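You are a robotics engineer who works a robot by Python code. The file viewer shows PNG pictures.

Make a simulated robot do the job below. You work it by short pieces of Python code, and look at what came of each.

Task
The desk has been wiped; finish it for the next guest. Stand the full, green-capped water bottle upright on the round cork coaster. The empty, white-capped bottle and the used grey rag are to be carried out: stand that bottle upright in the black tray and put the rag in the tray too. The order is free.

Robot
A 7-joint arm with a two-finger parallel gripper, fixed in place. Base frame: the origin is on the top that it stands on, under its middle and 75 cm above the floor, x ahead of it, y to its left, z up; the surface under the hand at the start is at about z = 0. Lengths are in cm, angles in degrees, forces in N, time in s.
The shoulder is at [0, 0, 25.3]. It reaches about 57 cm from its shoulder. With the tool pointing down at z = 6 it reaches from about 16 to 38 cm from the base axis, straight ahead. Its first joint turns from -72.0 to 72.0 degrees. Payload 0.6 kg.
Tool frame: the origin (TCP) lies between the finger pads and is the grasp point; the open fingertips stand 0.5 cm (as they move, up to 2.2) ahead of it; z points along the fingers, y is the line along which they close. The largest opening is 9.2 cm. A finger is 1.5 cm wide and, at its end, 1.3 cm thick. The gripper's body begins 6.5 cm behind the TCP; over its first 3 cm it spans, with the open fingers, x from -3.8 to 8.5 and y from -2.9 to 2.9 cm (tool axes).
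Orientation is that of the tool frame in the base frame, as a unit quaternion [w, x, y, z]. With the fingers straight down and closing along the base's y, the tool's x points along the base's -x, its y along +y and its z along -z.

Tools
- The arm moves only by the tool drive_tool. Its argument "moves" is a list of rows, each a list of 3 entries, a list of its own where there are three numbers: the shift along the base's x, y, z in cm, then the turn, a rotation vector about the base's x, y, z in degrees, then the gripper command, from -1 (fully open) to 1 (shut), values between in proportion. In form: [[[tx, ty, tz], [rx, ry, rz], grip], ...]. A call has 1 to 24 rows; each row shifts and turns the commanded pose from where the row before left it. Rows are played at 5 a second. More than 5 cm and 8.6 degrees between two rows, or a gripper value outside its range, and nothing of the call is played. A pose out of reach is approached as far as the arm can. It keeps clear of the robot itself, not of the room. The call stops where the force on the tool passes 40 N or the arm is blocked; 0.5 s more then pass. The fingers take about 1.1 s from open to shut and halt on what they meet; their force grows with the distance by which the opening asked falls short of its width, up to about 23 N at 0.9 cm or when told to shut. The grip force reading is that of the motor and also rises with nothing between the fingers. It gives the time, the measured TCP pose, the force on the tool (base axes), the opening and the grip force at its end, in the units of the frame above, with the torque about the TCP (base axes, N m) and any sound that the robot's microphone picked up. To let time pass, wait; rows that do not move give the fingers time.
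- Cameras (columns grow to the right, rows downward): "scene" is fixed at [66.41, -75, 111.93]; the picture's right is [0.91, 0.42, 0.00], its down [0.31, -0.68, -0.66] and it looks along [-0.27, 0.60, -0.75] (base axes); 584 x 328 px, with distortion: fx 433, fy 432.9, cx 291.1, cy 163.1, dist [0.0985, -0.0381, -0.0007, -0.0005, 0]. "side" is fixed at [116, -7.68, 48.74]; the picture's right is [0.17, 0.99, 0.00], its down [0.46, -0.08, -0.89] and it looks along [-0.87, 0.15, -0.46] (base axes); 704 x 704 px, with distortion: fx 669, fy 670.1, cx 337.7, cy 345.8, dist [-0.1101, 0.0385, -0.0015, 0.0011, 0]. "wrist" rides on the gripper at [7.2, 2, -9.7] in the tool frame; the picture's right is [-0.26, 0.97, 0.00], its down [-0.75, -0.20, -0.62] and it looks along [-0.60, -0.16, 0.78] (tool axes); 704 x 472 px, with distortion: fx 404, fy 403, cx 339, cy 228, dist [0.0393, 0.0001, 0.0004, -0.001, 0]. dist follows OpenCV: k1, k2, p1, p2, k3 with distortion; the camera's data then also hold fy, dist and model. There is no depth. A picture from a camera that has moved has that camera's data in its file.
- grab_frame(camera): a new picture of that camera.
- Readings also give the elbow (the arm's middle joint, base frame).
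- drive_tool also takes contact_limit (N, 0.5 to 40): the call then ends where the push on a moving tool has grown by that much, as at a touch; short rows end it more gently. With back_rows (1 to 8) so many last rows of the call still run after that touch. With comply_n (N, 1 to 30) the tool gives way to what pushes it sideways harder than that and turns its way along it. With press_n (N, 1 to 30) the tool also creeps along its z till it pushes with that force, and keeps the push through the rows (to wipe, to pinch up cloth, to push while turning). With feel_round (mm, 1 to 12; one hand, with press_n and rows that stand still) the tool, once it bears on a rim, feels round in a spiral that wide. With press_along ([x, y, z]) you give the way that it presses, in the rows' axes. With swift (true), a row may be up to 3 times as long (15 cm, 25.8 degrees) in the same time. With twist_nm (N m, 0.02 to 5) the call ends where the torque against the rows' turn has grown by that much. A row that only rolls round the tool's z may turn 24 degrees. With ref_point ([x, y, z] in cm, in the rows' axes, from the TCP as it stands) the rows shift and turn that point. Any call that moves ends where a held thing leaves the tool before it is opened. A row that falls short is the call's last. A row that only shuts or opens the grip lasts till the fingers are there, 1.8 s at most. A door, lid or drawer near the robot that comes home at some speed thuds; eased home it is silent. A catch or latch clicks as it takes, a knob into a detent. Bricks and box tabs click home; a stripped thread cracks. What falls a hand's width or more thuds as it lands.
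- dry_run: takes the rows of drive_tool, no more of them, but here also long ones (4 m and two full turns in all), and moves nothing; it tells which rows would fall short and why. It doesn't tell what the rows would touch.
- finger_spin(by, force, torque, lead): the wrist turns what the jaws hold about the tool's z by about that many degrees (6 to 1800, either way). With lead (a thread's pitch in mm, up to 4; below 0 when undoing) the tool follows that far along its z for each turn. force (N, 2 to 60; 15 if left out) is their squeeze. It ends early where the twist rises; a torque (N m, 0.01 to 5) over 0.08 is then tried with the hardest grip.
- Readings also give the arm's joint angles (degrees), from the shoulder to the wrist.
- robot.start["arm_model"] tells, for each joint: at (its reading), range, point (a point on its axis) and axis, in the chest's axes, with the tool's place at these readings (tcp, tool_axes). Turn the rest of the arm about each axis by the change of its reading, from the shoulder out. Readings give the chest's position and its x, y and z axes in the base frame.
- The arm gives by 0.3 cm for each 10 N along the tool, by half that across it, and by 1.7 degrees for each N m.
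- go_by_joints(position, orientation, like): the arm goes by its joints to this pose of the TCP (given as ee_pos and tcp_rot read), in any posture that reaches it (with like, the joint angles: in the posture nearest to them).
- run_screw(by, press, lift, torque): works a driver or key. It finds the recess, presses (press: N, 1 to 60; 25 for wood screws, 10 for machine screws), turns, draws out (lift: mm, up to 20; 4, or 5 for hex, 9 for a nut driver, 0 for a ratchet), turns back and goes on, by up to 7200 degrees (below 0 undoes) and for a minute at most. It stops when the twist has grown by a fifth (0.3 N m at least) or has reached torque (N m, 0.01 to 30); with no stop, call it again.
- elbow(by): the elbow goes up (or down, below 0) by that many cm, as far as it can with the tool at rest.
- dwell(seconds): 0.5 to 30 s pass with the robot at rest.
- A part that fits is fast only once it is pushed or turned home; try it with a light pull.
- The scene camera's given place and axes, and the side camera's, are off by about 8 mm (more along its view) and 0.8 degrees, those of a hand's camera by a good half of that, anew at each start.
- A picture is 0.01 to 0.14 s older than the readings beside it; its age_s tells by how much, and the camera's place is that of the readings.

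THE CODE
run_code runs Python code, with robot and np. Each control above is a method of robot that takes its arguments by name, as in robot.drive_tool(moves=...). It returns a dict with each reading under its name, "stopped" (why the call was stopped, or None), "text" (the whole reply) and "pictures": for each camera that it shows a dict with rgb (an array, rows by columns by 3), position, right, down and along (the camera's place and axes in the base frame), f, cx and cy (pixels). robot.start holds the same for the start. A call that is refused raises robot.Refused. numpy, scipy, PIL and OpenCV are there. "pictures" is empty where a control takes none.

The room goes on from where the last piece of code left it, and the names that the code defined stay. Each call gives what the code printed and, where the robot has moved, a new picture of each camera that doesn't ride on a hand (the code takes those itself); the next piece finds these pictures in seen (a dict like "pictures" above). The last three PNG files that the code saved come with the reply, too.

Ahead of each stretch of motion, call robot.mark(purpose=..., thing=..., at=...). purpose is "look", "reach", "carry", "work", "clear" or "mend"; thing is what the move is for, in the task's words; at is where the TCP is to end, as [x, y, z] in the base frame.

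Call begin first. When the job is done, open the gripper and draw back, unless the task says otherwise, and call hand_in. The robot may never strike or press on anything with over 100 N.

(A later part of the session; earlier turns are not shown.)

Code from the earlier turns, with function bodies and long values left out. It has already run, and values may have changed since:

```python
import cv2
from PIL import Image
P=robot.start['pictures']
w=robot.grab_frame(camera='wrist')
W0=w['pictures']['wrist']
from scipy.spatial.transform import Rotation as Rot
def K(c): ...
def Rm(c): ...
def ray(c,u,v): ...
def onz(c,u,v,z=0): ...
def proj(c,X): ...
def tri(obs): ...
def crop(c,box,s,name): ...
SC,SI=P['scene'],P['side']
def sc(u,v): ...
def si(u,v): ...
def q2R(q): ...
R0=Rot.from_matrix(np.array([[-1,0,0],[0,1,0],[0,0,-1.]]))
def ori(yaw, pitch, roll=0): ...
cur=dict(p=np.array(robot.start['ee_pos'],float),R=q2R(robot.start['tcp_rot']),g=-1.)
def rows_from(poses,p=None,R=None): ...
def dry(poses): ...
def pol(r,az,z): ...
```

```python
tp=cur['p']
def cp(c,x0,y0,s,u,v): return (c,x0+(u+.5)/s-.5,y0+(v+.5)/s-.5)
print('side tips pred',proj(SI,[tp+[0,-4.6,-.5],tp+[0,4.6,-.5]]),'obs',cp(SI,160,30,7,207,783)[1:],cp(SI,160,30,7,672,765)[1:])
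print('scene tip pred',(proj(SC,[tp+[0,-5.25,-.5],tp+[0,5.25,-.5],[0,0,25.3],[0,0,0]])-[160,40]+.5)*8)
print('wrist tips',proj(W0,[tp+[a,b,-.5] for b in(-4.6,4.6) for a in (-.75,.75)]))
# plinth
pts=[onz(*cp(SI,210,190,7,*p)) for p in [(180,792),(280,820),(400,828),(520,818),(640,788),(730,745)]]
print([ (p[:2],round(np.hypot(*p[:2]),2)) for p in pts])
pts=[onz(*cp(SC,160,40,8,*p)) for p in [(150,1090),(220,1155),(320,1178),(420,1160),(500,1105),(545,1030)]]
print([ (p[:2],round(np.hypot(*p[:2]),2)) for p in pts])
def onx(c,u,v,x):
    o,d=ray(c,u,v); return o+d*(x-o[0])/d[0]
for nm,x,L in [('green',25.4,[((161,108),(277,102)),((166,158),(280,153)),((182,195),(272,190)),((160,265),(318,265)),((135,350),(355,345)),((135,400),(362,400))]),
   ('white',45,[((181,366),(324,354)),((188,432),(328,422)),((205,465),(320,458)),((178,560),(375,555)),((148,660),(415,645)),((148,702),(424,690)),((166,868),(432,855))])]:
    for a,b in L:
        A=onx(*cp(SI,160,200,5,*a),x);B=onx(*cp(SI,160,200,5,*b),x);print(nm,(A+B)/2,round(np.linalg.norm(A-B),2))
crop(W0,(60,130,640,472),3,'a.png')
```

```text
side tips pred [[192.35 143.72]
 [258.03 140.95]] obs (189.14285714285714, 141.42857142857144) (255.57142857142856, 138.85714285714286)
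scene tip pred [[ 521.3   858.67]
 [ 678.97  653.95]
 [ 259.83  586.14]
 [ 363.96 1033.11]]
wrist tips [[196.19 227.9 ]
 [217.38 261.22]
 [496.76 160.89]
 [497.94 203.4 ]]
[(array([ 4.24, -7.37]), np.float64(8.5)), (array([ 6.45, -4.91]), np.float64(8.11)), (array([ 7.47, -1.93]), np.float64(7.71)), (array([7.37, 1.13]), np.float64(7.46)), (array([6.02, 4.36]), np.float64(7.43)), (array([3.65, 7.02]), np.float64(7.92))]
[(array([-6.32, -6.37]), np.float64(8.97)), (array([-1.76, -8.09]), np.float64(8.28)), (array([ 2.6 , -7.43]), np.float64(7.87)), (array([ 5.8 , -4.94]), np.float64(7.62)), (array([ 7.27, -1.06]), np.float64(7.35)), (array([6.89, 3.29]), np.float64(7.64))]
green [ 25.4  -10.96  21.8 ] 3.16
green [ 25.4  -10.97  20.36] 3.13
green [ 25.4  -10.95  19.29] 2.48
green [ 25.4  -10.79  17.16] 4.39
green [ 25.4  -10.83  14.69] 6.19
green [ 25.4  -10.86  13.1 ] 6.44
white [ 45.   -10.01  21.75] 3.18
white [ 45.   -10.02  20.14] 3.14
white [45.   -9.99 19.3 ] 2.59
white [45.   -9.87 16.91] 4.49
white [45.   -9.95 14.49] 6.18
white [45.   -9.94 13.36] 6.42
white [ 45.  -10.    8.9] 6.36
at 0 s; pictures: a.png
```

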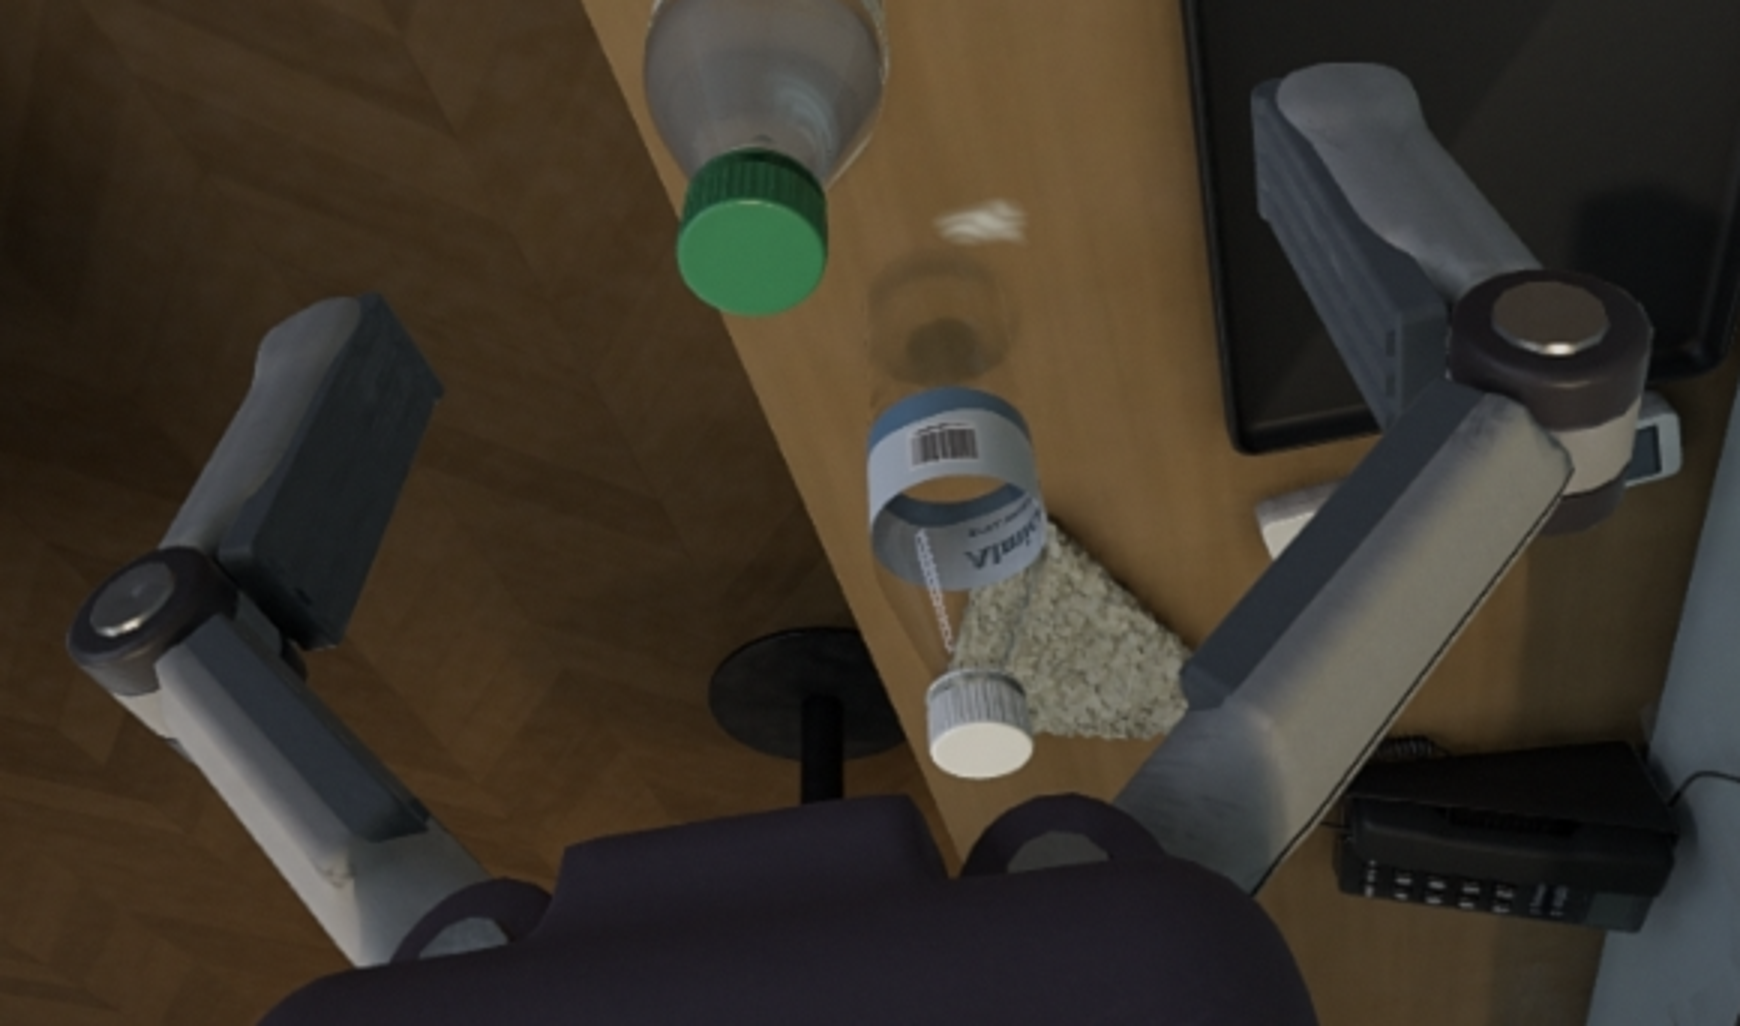

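```python
from scipy.optimize import least_squares
W0['name']='wrist';SC['name']='scene';SI['name']='side'
def corr(c,x):
    R=Rm(c); U,_,Vt=np.linalg.svd(R); R=U@Vt
    R2=Rot.from_rotvec(np.radians(x[3:6])).as_matrix()@R
    d=dict(c); d['position']=np.array(c['position'],float)+R.T@x[:3]; d['right'],d['down'],d['along']=R2; return d
wc=lambda u,v: cp(W0,60,130,3,u,v)
wa=lambda u,v: cp(W0,240,30,4,u,v)
known=[(wc(378,293),tp+[-.75,-4.6,-.5],2),(wc(443,388),tp+[.75,-4.6,-.5],2),(wc(1253,90),tp+[-.75,4.6,-.5],2),(wc(1260,212),tp+[.75,4.6,-.5],2),
 (cp(SI,160,30,7,207,783),tp+[0,-4.6,-.5],.7),(cp(SI,160,30,7,672,765),tp+[0,4.6,-.5],.7),(cp(SC,160,40,8,500,845),tp+[0,-5.25,-.3],1.2)]
scc=lambda u,v: cp(SC,220,120,6,u,v)
free={'gcap':([cp(SC,160,40,8,737,1072),cp(SI,160,200,5,219,104),wa(283,742)],None),
 'wcap':([scc(604,462),cp(SI,160,200,5,252,360),wa(588,1400)],None),
 'coaster':([cp(SC,160,40,8,720,832),cp(SI,210,190,7,1097,780)],.5),
 'mark':([cp(SI,160,200,5,445,1085),wa(592,697)],0.),
 't1':([scc(322,392),si(604,683),wa(838,62)],None),
 't4':([scc(892,608),si(671,946),wa(928,1000)],None),
 'ragA':([sc(1090,775),si(453,1012)],None),
 'ragD':([sc(1260,923),si(299,1313)],.5)}
pl=[cp(SI,210,190,7,*p) for p in [(180,792),(280,820),(400,828),(520,818),(640,788),(730,745)]]+[cp(SC,160,40,8,*p) for p in [(150,1090),(220,1155),(320,1178),(420,1160),(500,1105),(545,1030)]]
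def solve():
    names=list(free); x0=np.concatenate([np.zeros(18),[8.]]+[tri(free[n][0])[0] for n in names]); ix={'scene':0,'side':6,'wrist':12}
    def res(x):
        C=lambda c: corr(c,x[ix[c['name']]:ix[c['name']]+6]); r=[]
        r+=list(x[:18]/np.array([.5,.5,.8,.5,.5,.5]*2+[.3,.3,.45,.3,.3,.3]))
        for (c,u,v),X,s in known: r+=list((proj(C(c),X)[0]-[u,v])/s)
        for i,n in enumerate(names):
            X=x[19+3*i:22+3*i]; s=.5 if ('cap' in n or n=='coaster') else 1.3
            for c,u,v in free[n][0]: r+=list((proj(C(c),X)[0]-[u,v])/(s*(2 if c['name']=='wrist' else 1)))
            if free[n][1] is not None: r.append((X[2]-free[n][1])/.15)
        for c,u,v in pl: r.append((np.hypot(*onz(C(c),u,v)[:2])-x[18])/.25)
        return np.array(r)
    s=least_squares(res,x0,loss='soft_l1'); x=s.x
    print('cost',s.cost,x[:18].reshape(3,6),x[18])
    pts={n:x[19+3*i:22+3*i] for i,n in enumerate(names)}
    for n in pts: print(n,pts[n])
    print(res(x)[18:].round(1))
    return {k:x[i:i+6] for k,i in ix.items()},pts
CX,PT=solve()
def fix(c,name): return corr(c,CX[name])
```

```text
cost 7.866302373566908 [[ 0.07 -0.31  0.45  0.13 -0.2   0.66]
 [ 0.1   0.38  0.34 -0.09 -0.17  0.03]
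 [ 0.4   0.   -0.3   0.34 -0.12 -0.39]] 8.301621801654315
gcap [ 25.74 -10.52  21.56]
wcap [45.44 -9.65 21.54]
coaster [ 9.1  16.18  0.47]
mark [42.1  -6.54 -0.02]
t1 [24.84  2.54  1.42]
t4 [57.34  2.37  1.44]
ragA [60.02 -9.83  0.68]
ragD [ 77.88 -16.82   0.49]
[ 0.1 -0.4  0.2  0.  -0.  -0.2  0.1  0.2  0.2 -0.3 -0.5 -0.4  0.5  0.3 -0.  -0.3  0.3  0.2 -0.3  0.2 -0.1 -0.8  0.1  0.3 -0.3  0.2  0.1  0.4  0.1 -0.3 -0.2
 -0.2 -0.1  0.5  0.1 -0.1 -0.9 -0.5 -0.7  0.4  1.2  0.2 -0.3 -0.  -0.   0.1  0.2  0.2  0.   0.3  0.1 -0.1  0.2  0.1  0.  -0.1 -0.1  0.6  0.3 -0.2 -0.6 -0.5
  1.1  0.4 -0.3 -0.2  0.  -0.5  0.2]
at 0 s; pictures: none, as the robot has not moved
```

```python
from scipy.spatial.transform import Slerp
from math import comb
def bez(ctrl,t):
    n=len(ctrl)-1; return sum(comb(n,i)*t**i*(1-t)**(n-i)*np.array(c,float) for i,c in enumerate(ctrl))
def ease(t): return t*t*(3-2*t)
def path(ctrl,R1,g1,n,p=None,R=None,g=None):
    p=cur['p'] if p is None else p; R=cur['R'] if R is None else R; g=cur['g'] if g is None else g
    sl=Slerp([0,1],Rot.concatenate([R,R1])); out=[]
    for i in range(1,n+1):
        t=ease(i/n); out.append((bez([p]+list(ctrl),t),sl(t),g+(g1-g)*t))
    return out
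last=None
def go(poses,**kw):
    global last
    r=robot.drive_tool(moves=rows_from(poses),**kw); last=r
    if r['stopped']: cur['p']=np.array(r['ee_pos'],float);cur['R']=q2R(r['tcp_rot'])
    else: cur['p']=np.array(poses[-1][0],float);cur['R']=poses[-1][1]
    cur['g']=poses[-1][2]; print(r['text']); return r
def wrist(name='w.png',pts=None,s=2):
    c=robot.grab_frame(camera='wrist')['pictures']['wrist']; c['name']='wrist'
    im=cv2.resize(c['rgb'],None,fx=s,fy=s,interpolation=cv2.INTER_CUBIC)
    if pts is not None:
        for u,v in proj(fix(c,'wrist'),pts):
            if abs(u)<5e3 and abs(v)<5e3: cv2.circle(im,(int((u+.5)*s),int((v+.5)*s)),2,(255,0,0),-1)
    Image.fromarray(im).save(name); return c
def circ(c,r,n=24): return np.array([np.array(c)+[r*np.cos(a),r*np.sin(a),0] for a in np.linspace(0,2*np.pi,n,endpoint=False)])
G=PT['gcap']
robot.mark(purpose='reach',thing='full, green-capped water bottle',at=[25.74,-10.52,21.1])
go(path([[G[0],G[1],29],[G[0],G[1],24.6]],ori(0,90),-0.2,7))
W1=wrist(pts=np.vstack([circ(G,1.57),circ(PT['wcap'],1.57)]))
```

```text
t: 1.9
ee_pos: [25.57, -10.75, 24.58]
tcp_rot: [-0.004, -0.001, 1.0, 0.0]
wrist_force: [0.1, 0.1, 0.2]
moment: [0.02, 0.0, -0.01]
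gripper_width: 5.5
grip_force: 0.1
joint angles: [22.2, 20.4, -0.3, 74.3, 0.1, 85.5, -22.7]
elbow: [8.22, -3.3, 42.15]
joints allow a turn about the tool's z of: [280.0, -230.0]
chest position: [-0.1, 0.04, 25.42]
chest axes: [[1.0, 0.0, 0.0], [0.0, 1.0, 0.0], [0.0, 0.0, 1.0]]
at 2 s; pictures: scene, side, w.png
```

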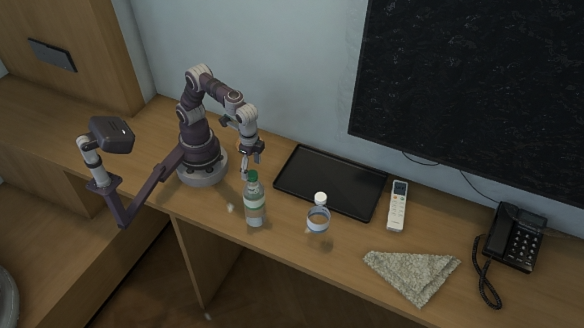

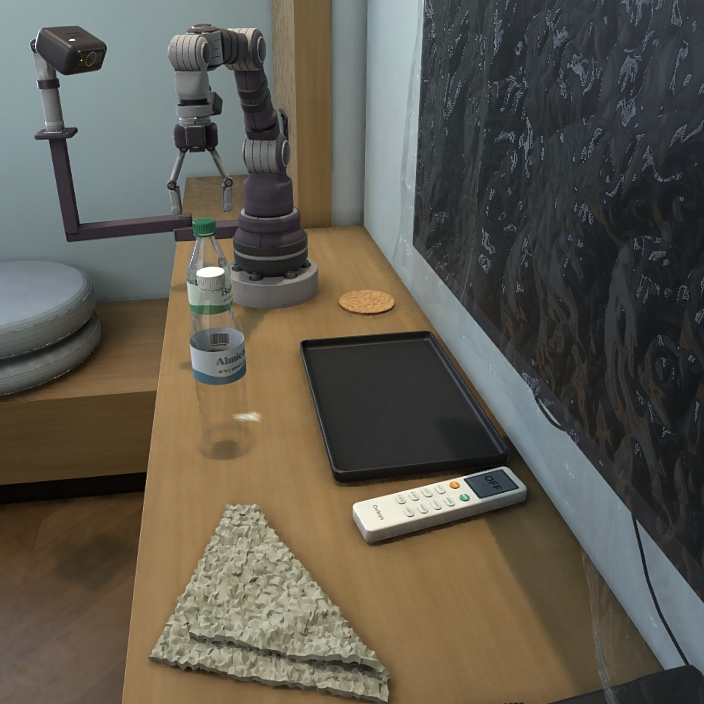

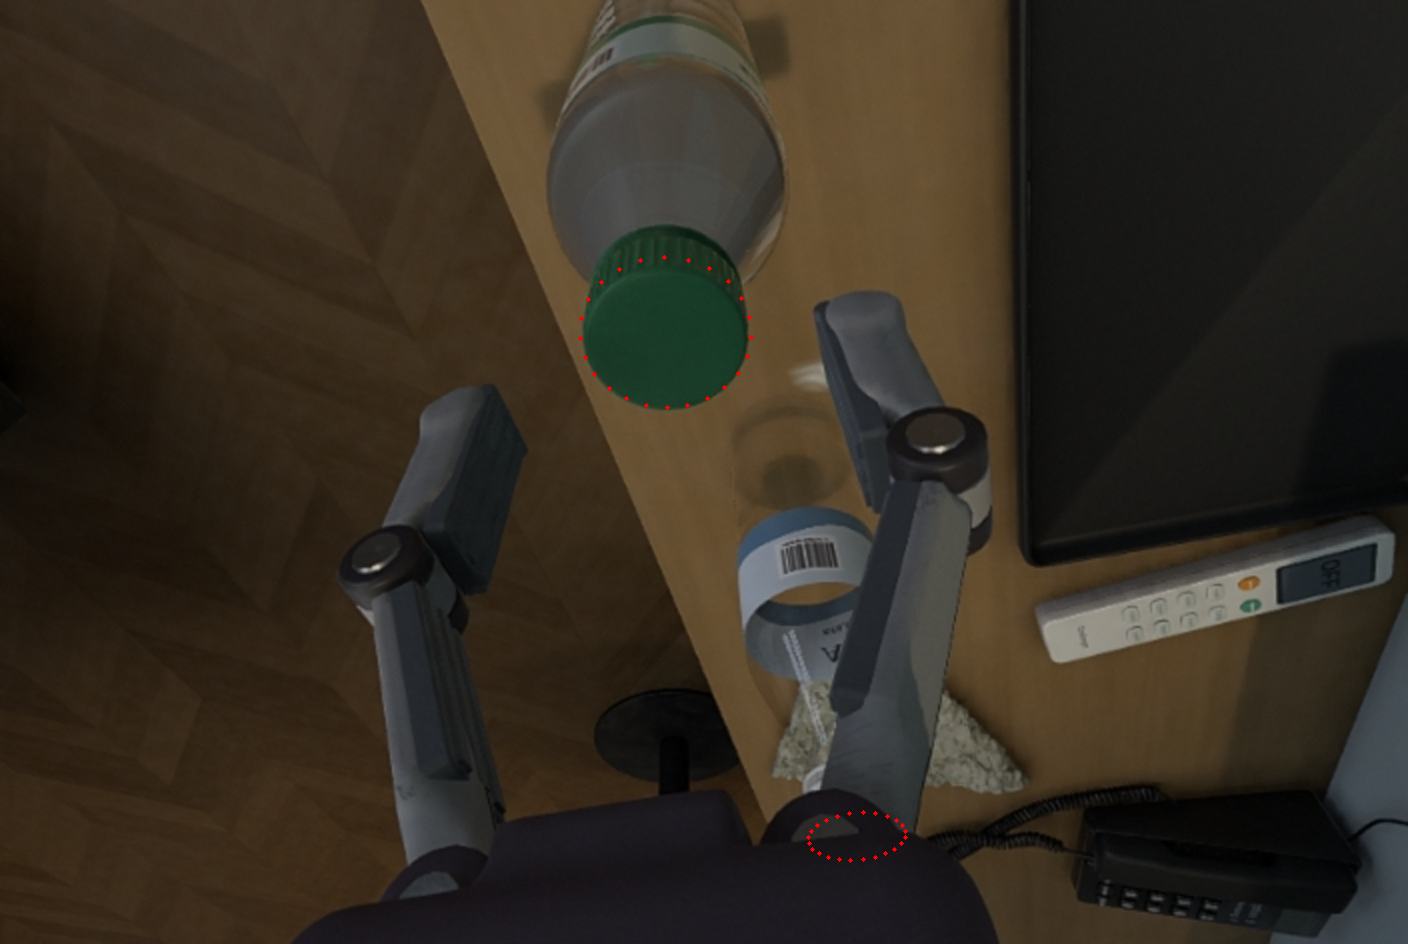

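```python
tg=np.array([25.88,-10.40,21.1])
ps=path([tg],ori(0,90),-0.1,4)
ps+=[(tg,ori(0,90),1.0)]
go(ps)
W2=wrist(pts=np.vstack([circ(G,1.57)]))
c=robot.grab_frame(camera='side')['pictures']['side'];crop(c,(150,130,290,400),5,'a.png')
```

```text
t: 3.9
ee_pos: [25.82, -10.41, 21.0]
tcp_rot: [-0.004, -0.001, 1.0, 0.0]
wrist_force: [0.5, 0.0, 0.8]
moment: [-0.02, 0.04, -0.02]
gripper_width: 3.03
grip_force: 22.7
joint angles: [21.8, 21.4, -0.2, 83.8, 0.2, 75.2, -22.3]
elbow: [8.73, -3.43, 42.35]
joints allow a turn about the tool's z of: [250.0, -210.0]
chest position: [-0.1, 0.04, 25.42]
chest axes: [[1.0, 0.0, 0.0], [0.0, 1.0, 0.0], [0.0, 0.0, 1.0]]
at 4 s; pictures: scene, side, w.png, a.png
```

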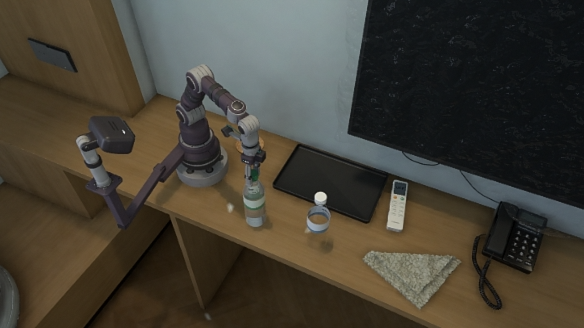

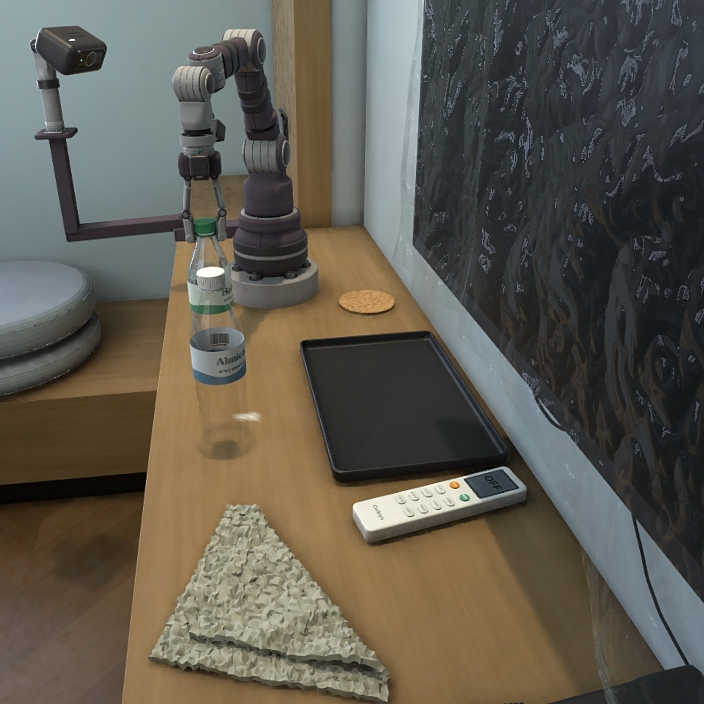

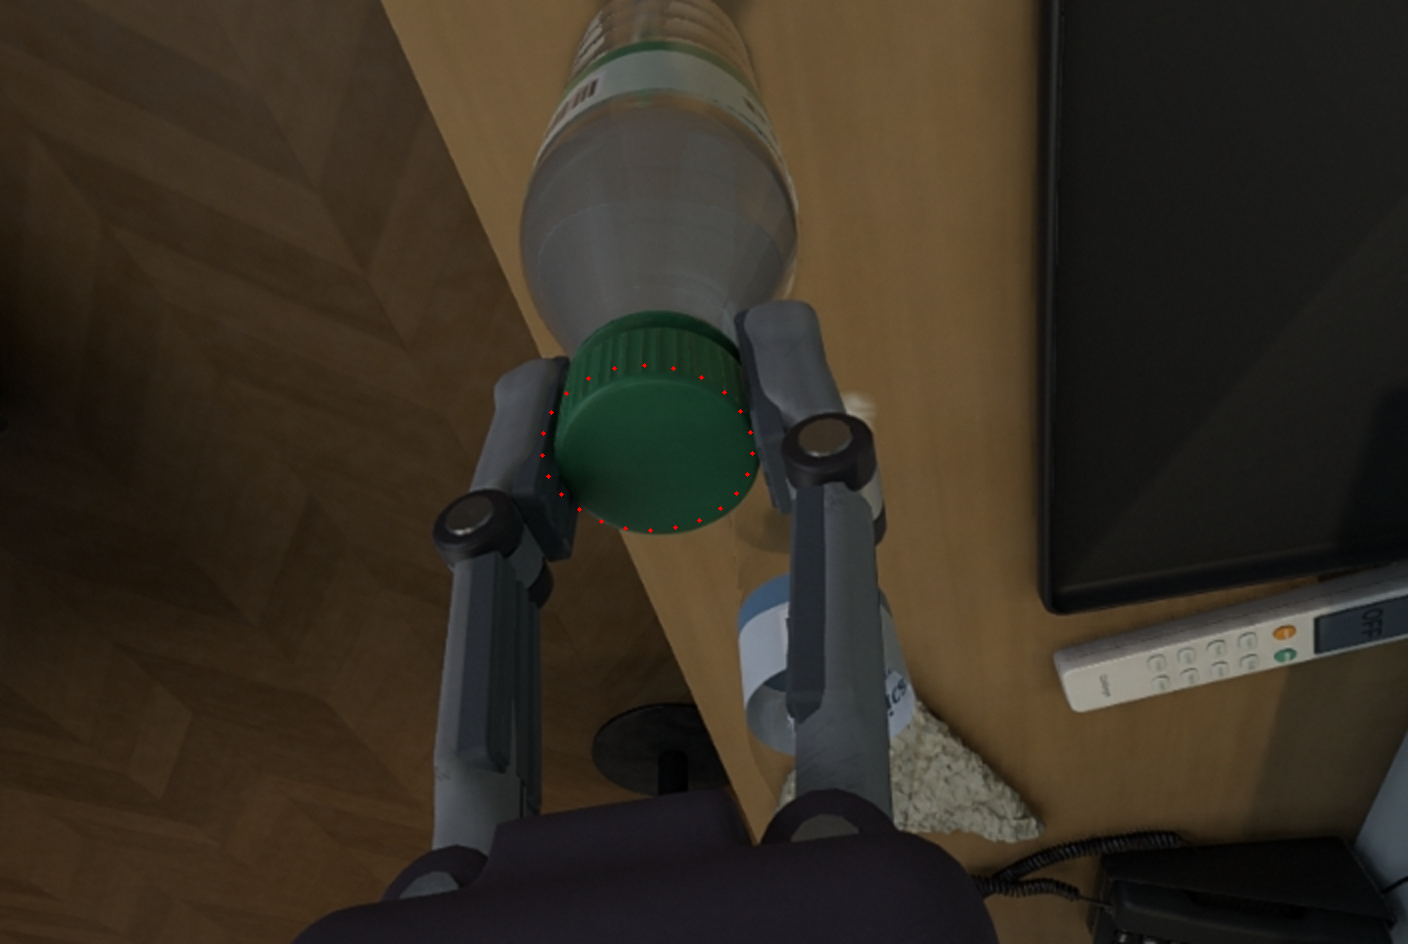

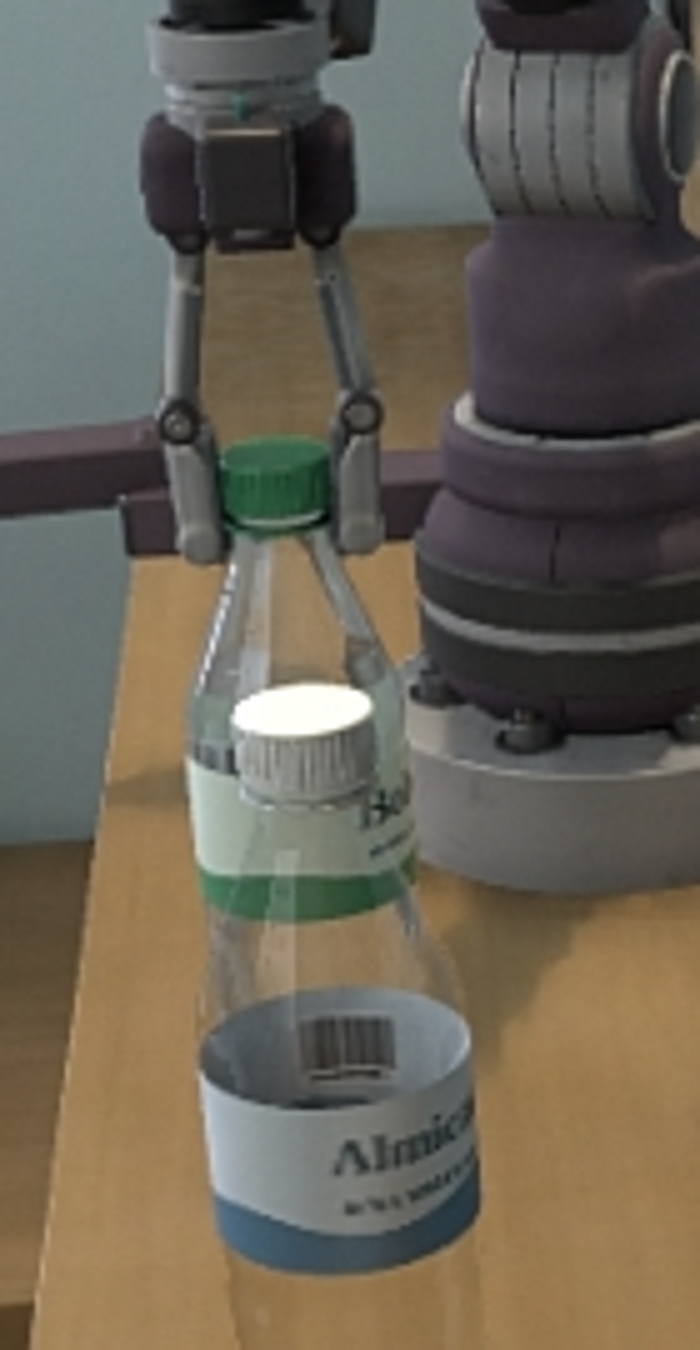

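```python
CO=PT['coaster']
ps=path([[25.88,-10.4,27],[25.5,-7,26.5],[23,12,26],[CO[0],CO[1],26.5],[CO[0],CO[1],22.8]],ori(0,90),1.0,20)
A=np.array([p for p,_,_ in ps]); print(np.c_[A,np.hypot(A[:,0],A[:,1])][::2])
t=robot.dry_run(moves=rows_from(ps))['text'];print(t)
if t.startswith('every'):
    robot.mark(purpose='carry',thing='full, green-capped water bottle',at=[9.1,16.2,21.5])
    go(ps)
    W3=wrist(pts=np.vstack([circ(CO,5)]))
    c=robot.grab_frame(camera='side')['pictures']['side'];crop(c,(300,100,440,330),5,'a.png')
    c=robot.grab_frame(camera='scene')['pictures']['scene'];crop(c,(200,40,300,170),8,'b.png')
```

```text
[[ 25.88 -10.4   21.31  27.89]
 [ 25.86 -10.25  22.67  27.82]
 [ 25.7   -9.22  24.37  27.31]
 [ 25.03  -6.17  25.59  25.77]
 [ 23.21  -0.68  26.1   23.22]
 [ 19.85   5.99  26.07  20.73]
 [ 15.49  11.62  25.65  19.37]
 [ 11.62  14.86  24.85  18.87]
 [  9.56  16.    23.78  18.64]
 [  9.1   16.17  22.93  18.56]]
every row is in reach
t: 8.4
ee_pos: [9.02, 16.0, 22.68]
tcp_rot: [-0.002, -0.002, 1.0, -0.002]
wrist_force: [0.1, 0.0, -3.9]
moment: [0.01, 0.0, 0.0]
gripper_width: 3.03
grip_force: 23.4
joint angles: [-22.4, -9.0, 30.5, 114.3, -16.1, 73.1, 67.9]
elbow: [-1.52, 0.83, 44.5]
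joints allow a turn about the tool's z of: [110.0, -260.0]
chest position: [-0.1, 0.04, 25.42]
chest axes: [[1.0, 0.0, 0.0], [0.0, 1.0, 0.0], [0.0, 0.0, 1.0]]
at 8 s; pictures: scene, side, w.png, a.png, b.png
```

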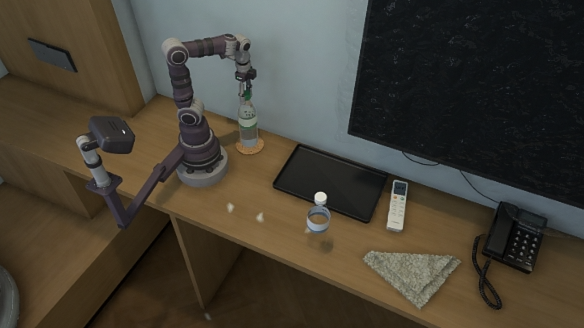

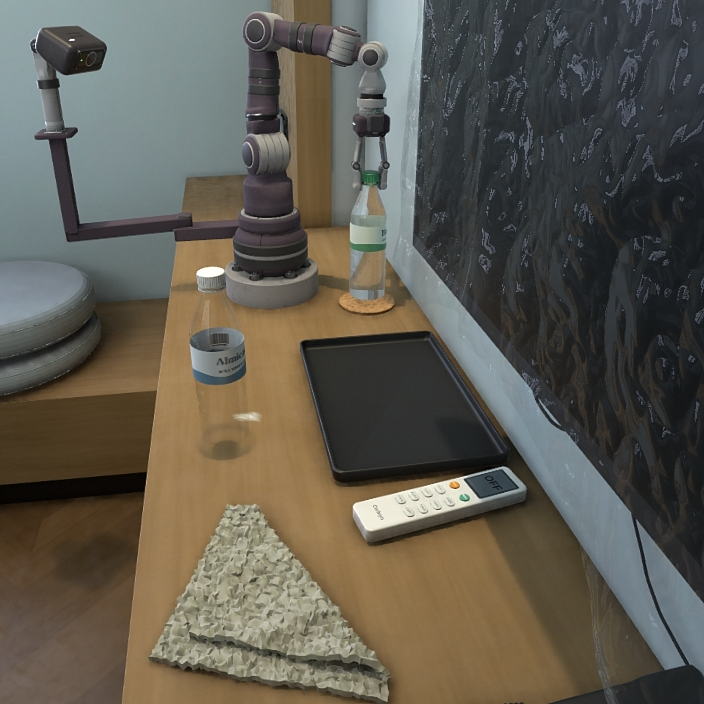

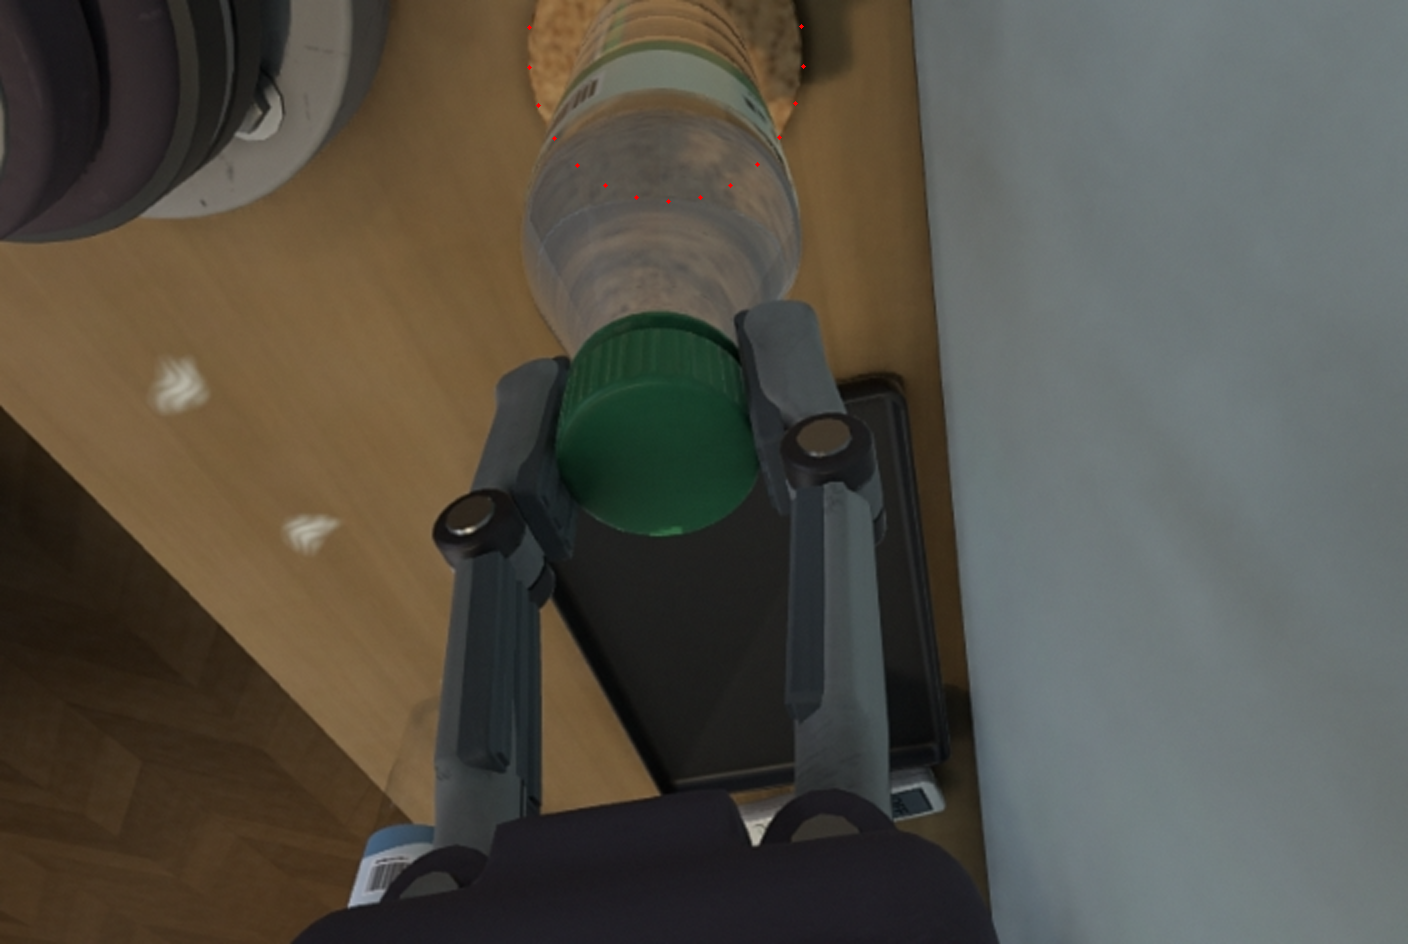

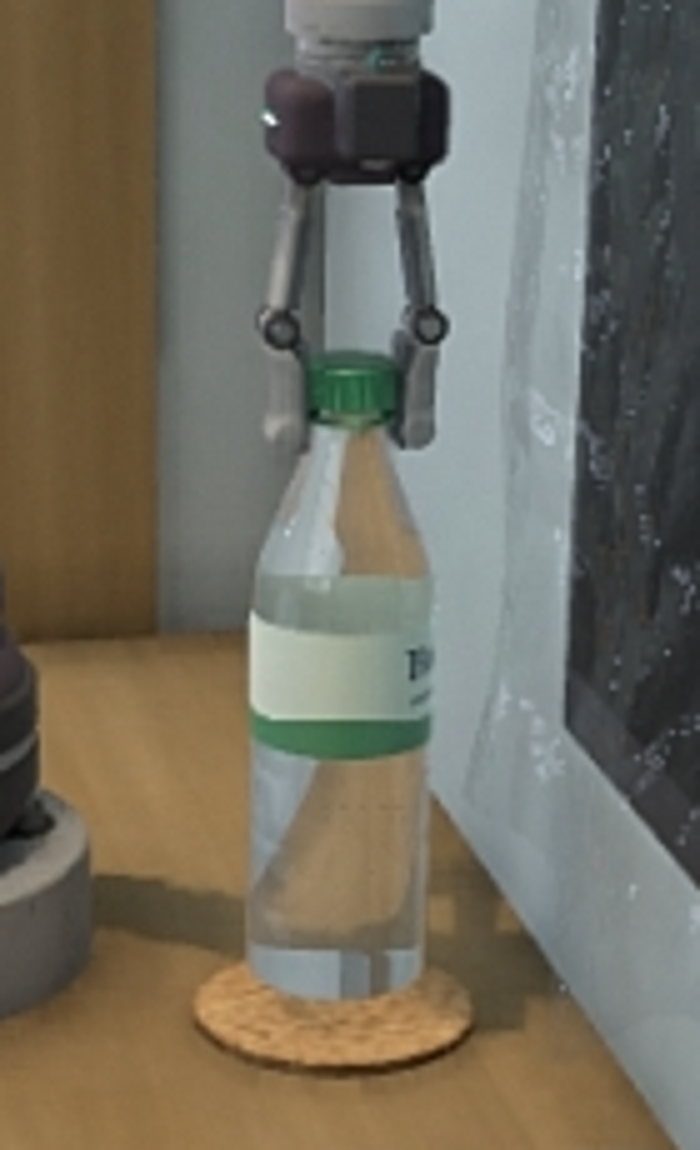

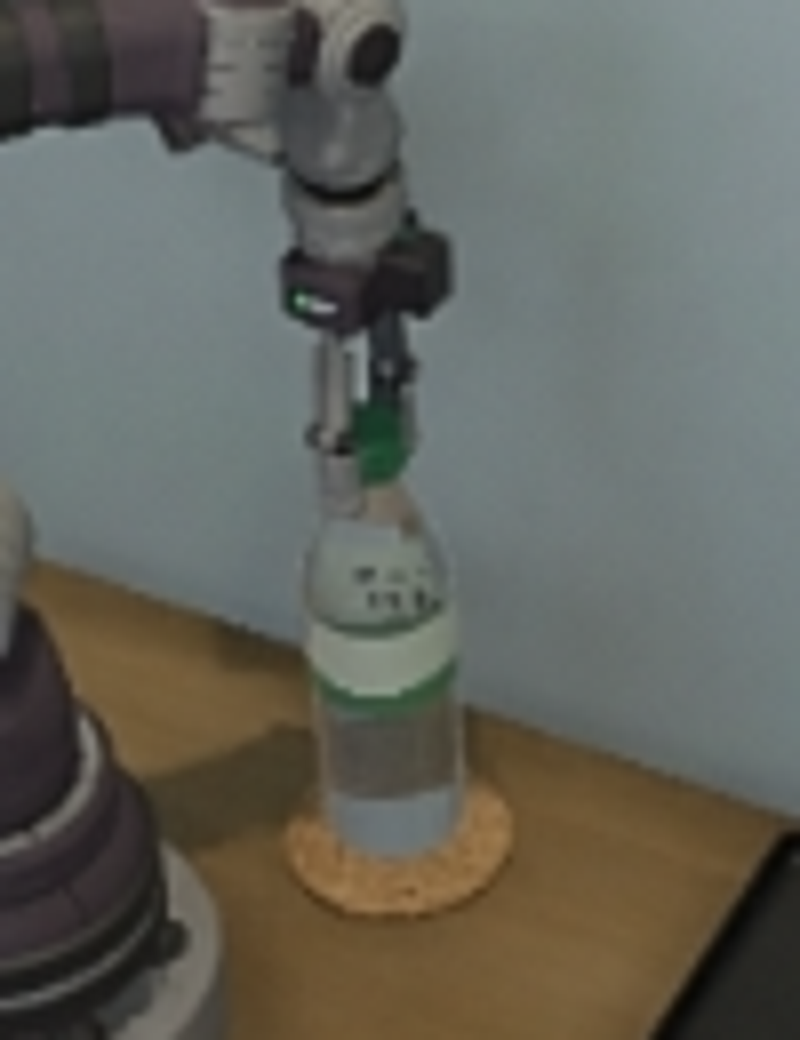

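```python
ps=[([9.2,16.18,z],ori(0,90),1.0) for z in (22.45,22.1,21.85,21.68,21.55,21.45)]
r=go(ps,contact_limit=4.0)
```

```text
t: 10.5
ee_pos: [9.15, 16.14, 21.64]
tcp_rot: [-0.002, -0.001, 1.0, -0.001]
wrist_force: [0.3, -0.1, -3.5]
moment: [0.01, 0.03, 0.02]
gripper_width: 3.03
grip_force: 22.6
joint angles: [-21.8, -8.2, 32.1, 117.0, -12.8, 69.7, 65.6]
elbow: [-1.27, 0.78, 44.42]
joints allow a turn about the tool's z of: [110.0, -250.0]
chest position: [-0.1, 0.04, 25.42]
chest axes: [[1.0, 0.0, 0.0], [0.0, 1.0, 0.0], [0.0, 0.0, 1.0]]
stopped in row 6: the force on the tool changed by as much as was asked; the commanded pose now lies on the row's line, as far along as the tool got
at 10 s; pictures: scene, side
```

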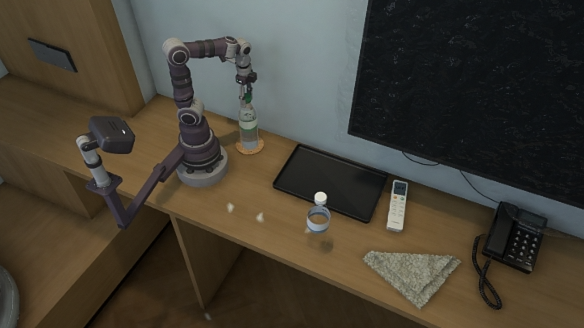

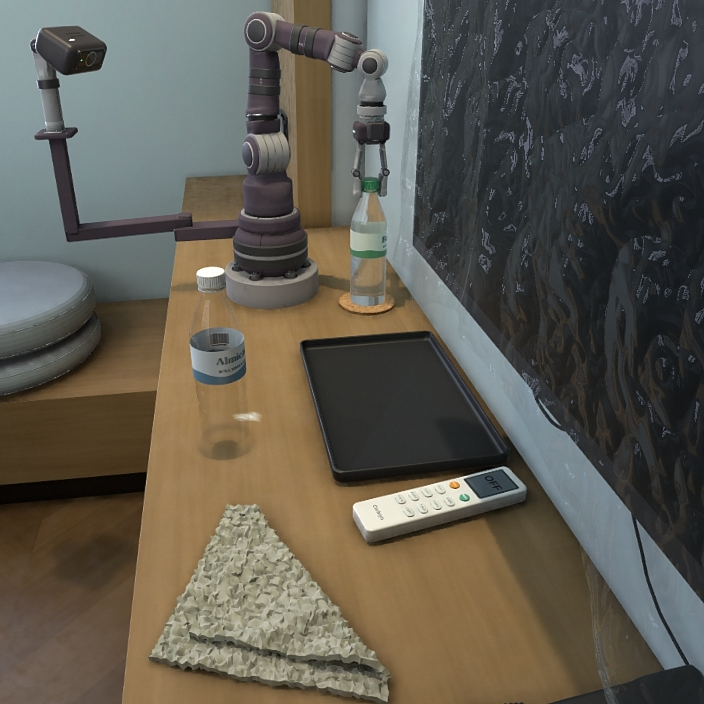

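```python
WC=PT['wcap'].copy(); TH=48; YW=-12
Rg=ori(YW,TH); zt=Rg.apply([0,0,1])
capc=WC-[0,0,0.85]
grasp=capc-0.7*zt; pre=grasp-4.5*zt
print(grasp,pre)
p=cur['p'].copy(); cur['R']=ori(0,90)
p1=p+[0,0,-0.1]
robot.mark(purpose='clear',thing='full, green-capped water bottle',at=[9.5,16.0,26.5])
ps=[(p1,ori(0,90),1.0),(p1,ori(0,90),-0.25)]+path([p1+[0,0,3.5],[9.5,16.0,26.5]],ori(0,90),-0.25,5,p=p1,g=-.25)
r=go(ps)
ps=path([[18,13,29.5],[32,-6,31],pre],Rg,-0.25,16)
t=robot.dry_run(moves=rows_from(ps))['text'];print(t)
if t.startswith('every') and not r['stopped']:
    robot.mark(purpose='reach',thing='empty, white-capped bottle',at=grasp.round(1).tolist())
    go(ps)
    W4=wrist(pts=np.vstack([circ(WC,1.57),circ(WC-[0,0,1.7],1.57),circ([WC[0],WC[1],13.2],3.2)]))
```

```text
[44.98 -9.56 21.21] [42.03 -8.93 24.56]
t: 12.9
ee_pos: [9.5, 15.94, 26.43]
tcp_rot: [-0.001, -0.001, 1.0, -0.001]
wrist_force: [-0.8, -0.2, 0.4]
moment: [0.02, -0.02, 0.02]
gripper_width: 5.73
grip_force: 0.2
joint angles: [-28.2, -8.0, 21.0, 102.7, -29.6, 84.1, 78.4]
elbow: [-0.87, 0.61, 44.58]
joints allow a turn about the tool's z of: [120.0, -280.0]
chest position: [-0.1, 0.04, 25.42]
chest axes: [[1.0, 0.0, 0.0], [0.0, 1.0, 0.0], [0.0, 0.0, 1.0]]
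every row is in reach
t: 16.5
ee_pos: [42.01, -9.07, 24.56]
tcp_rot: [0.354, 0.097, 0.929, -0.038]
wrist_force: [0.2, -0.3, -0.4]
moment: [0.02, -0.03, 0.02]
gripper_width: 5.73
grip_force: 0.1
joint angles: [30.5, 35.3, 37.4, 70.0, 28.7, 32.0, -20.8]
elbow: [11.39, -5.22, 39.81]
joints allow a turn about the tool's z of: [240.0, -240.0]
chest position: [-0.1, 0.04, 25.42]
chest axes: [[1.0, 0.0, 0.0], [0.0, 1.0, 0.0], [0.0, 0.0, 1.0]]
at 16 s; pictures: scene, side, w.png
```

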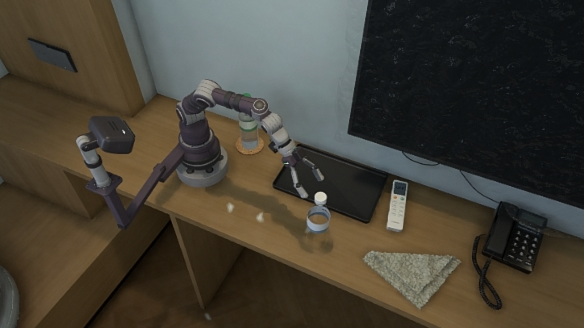

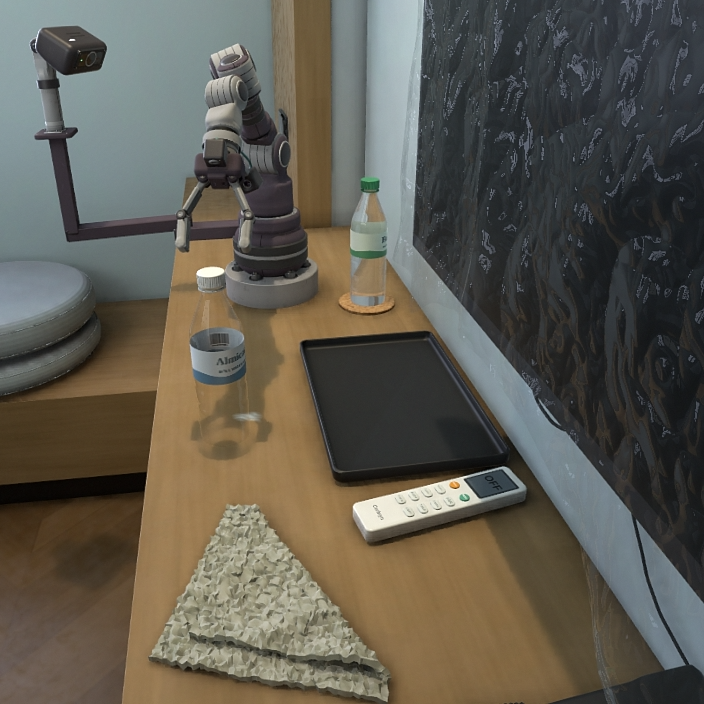

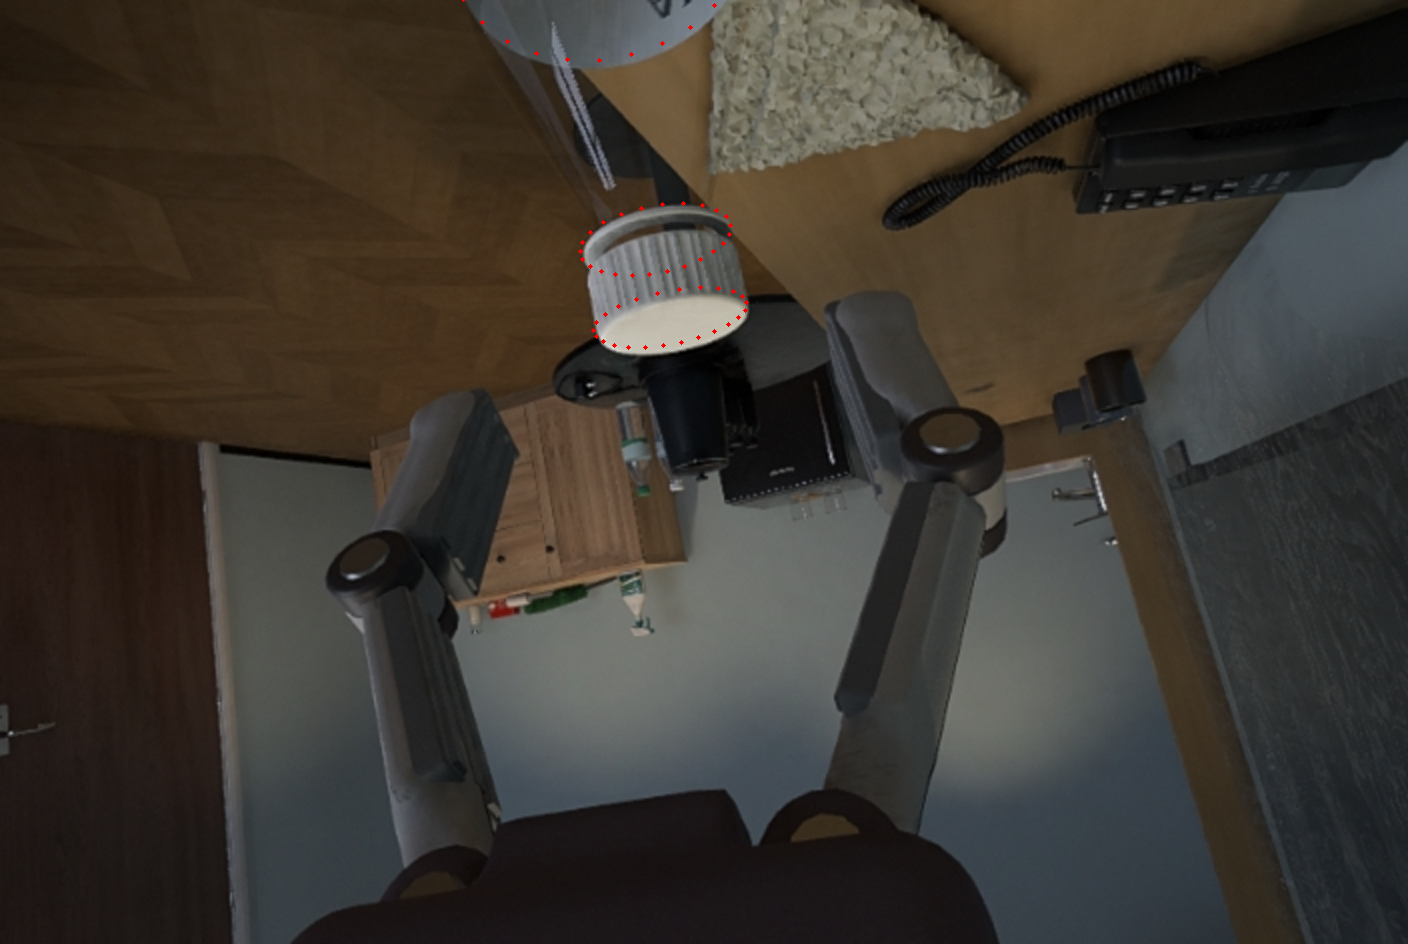

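```python
tg=grasp+[0.03,0.06,0.08]
ps=path([tg],Rg,0.0,5)+[(tg,Rg,1.0)]
r=go(ps)
Pg=np.array(r['ee_pos']);Rgm=q2R(r['tcp_rot'])
W5=wrist(pts=np.vstack([circ(WC,1.57),circ(WC-[0,0,1.7],1.57),circ([WC[0],WC[1],13.2],3.2)]))
c=robot.grab_frame(camera='side')['pictures']['side'];crop(c,(150,190,290,470),5,'a.png')
c=robot.grab_frame(camera='scene')['pictures']['scene'];crop(c,(270,140,370,260),8,'b.png')
```

```text
t: 18.7
ee_pos: [45.03, -9.4, 21.21]
tcp_rot: [0.354, 0.097, 0.929, -0.039]
wrist_force: [0.4, 0.0, 1.5]
moment: [-0.03, -0.03, -0.01]
gripper_width: 2.99
grip_force: 23.4
joint angles: [23.2, 47.4, 31.6, 56.7, 28.7, 31.3, -23.7]
elbow: [14.87, -4.71, 36.56]
joints allow a turn about the tool's z of: [260.0, -260.0]
chest position: [-0.1, 0.04, 25.42]
chest axes: [[1.0, 0.0, 0.0], [0.0, 1.0, 0.0], [0.0, 0.0, 1.0]]
at 19 s; pictures: scene, side, w.png, a.png, b.png
```

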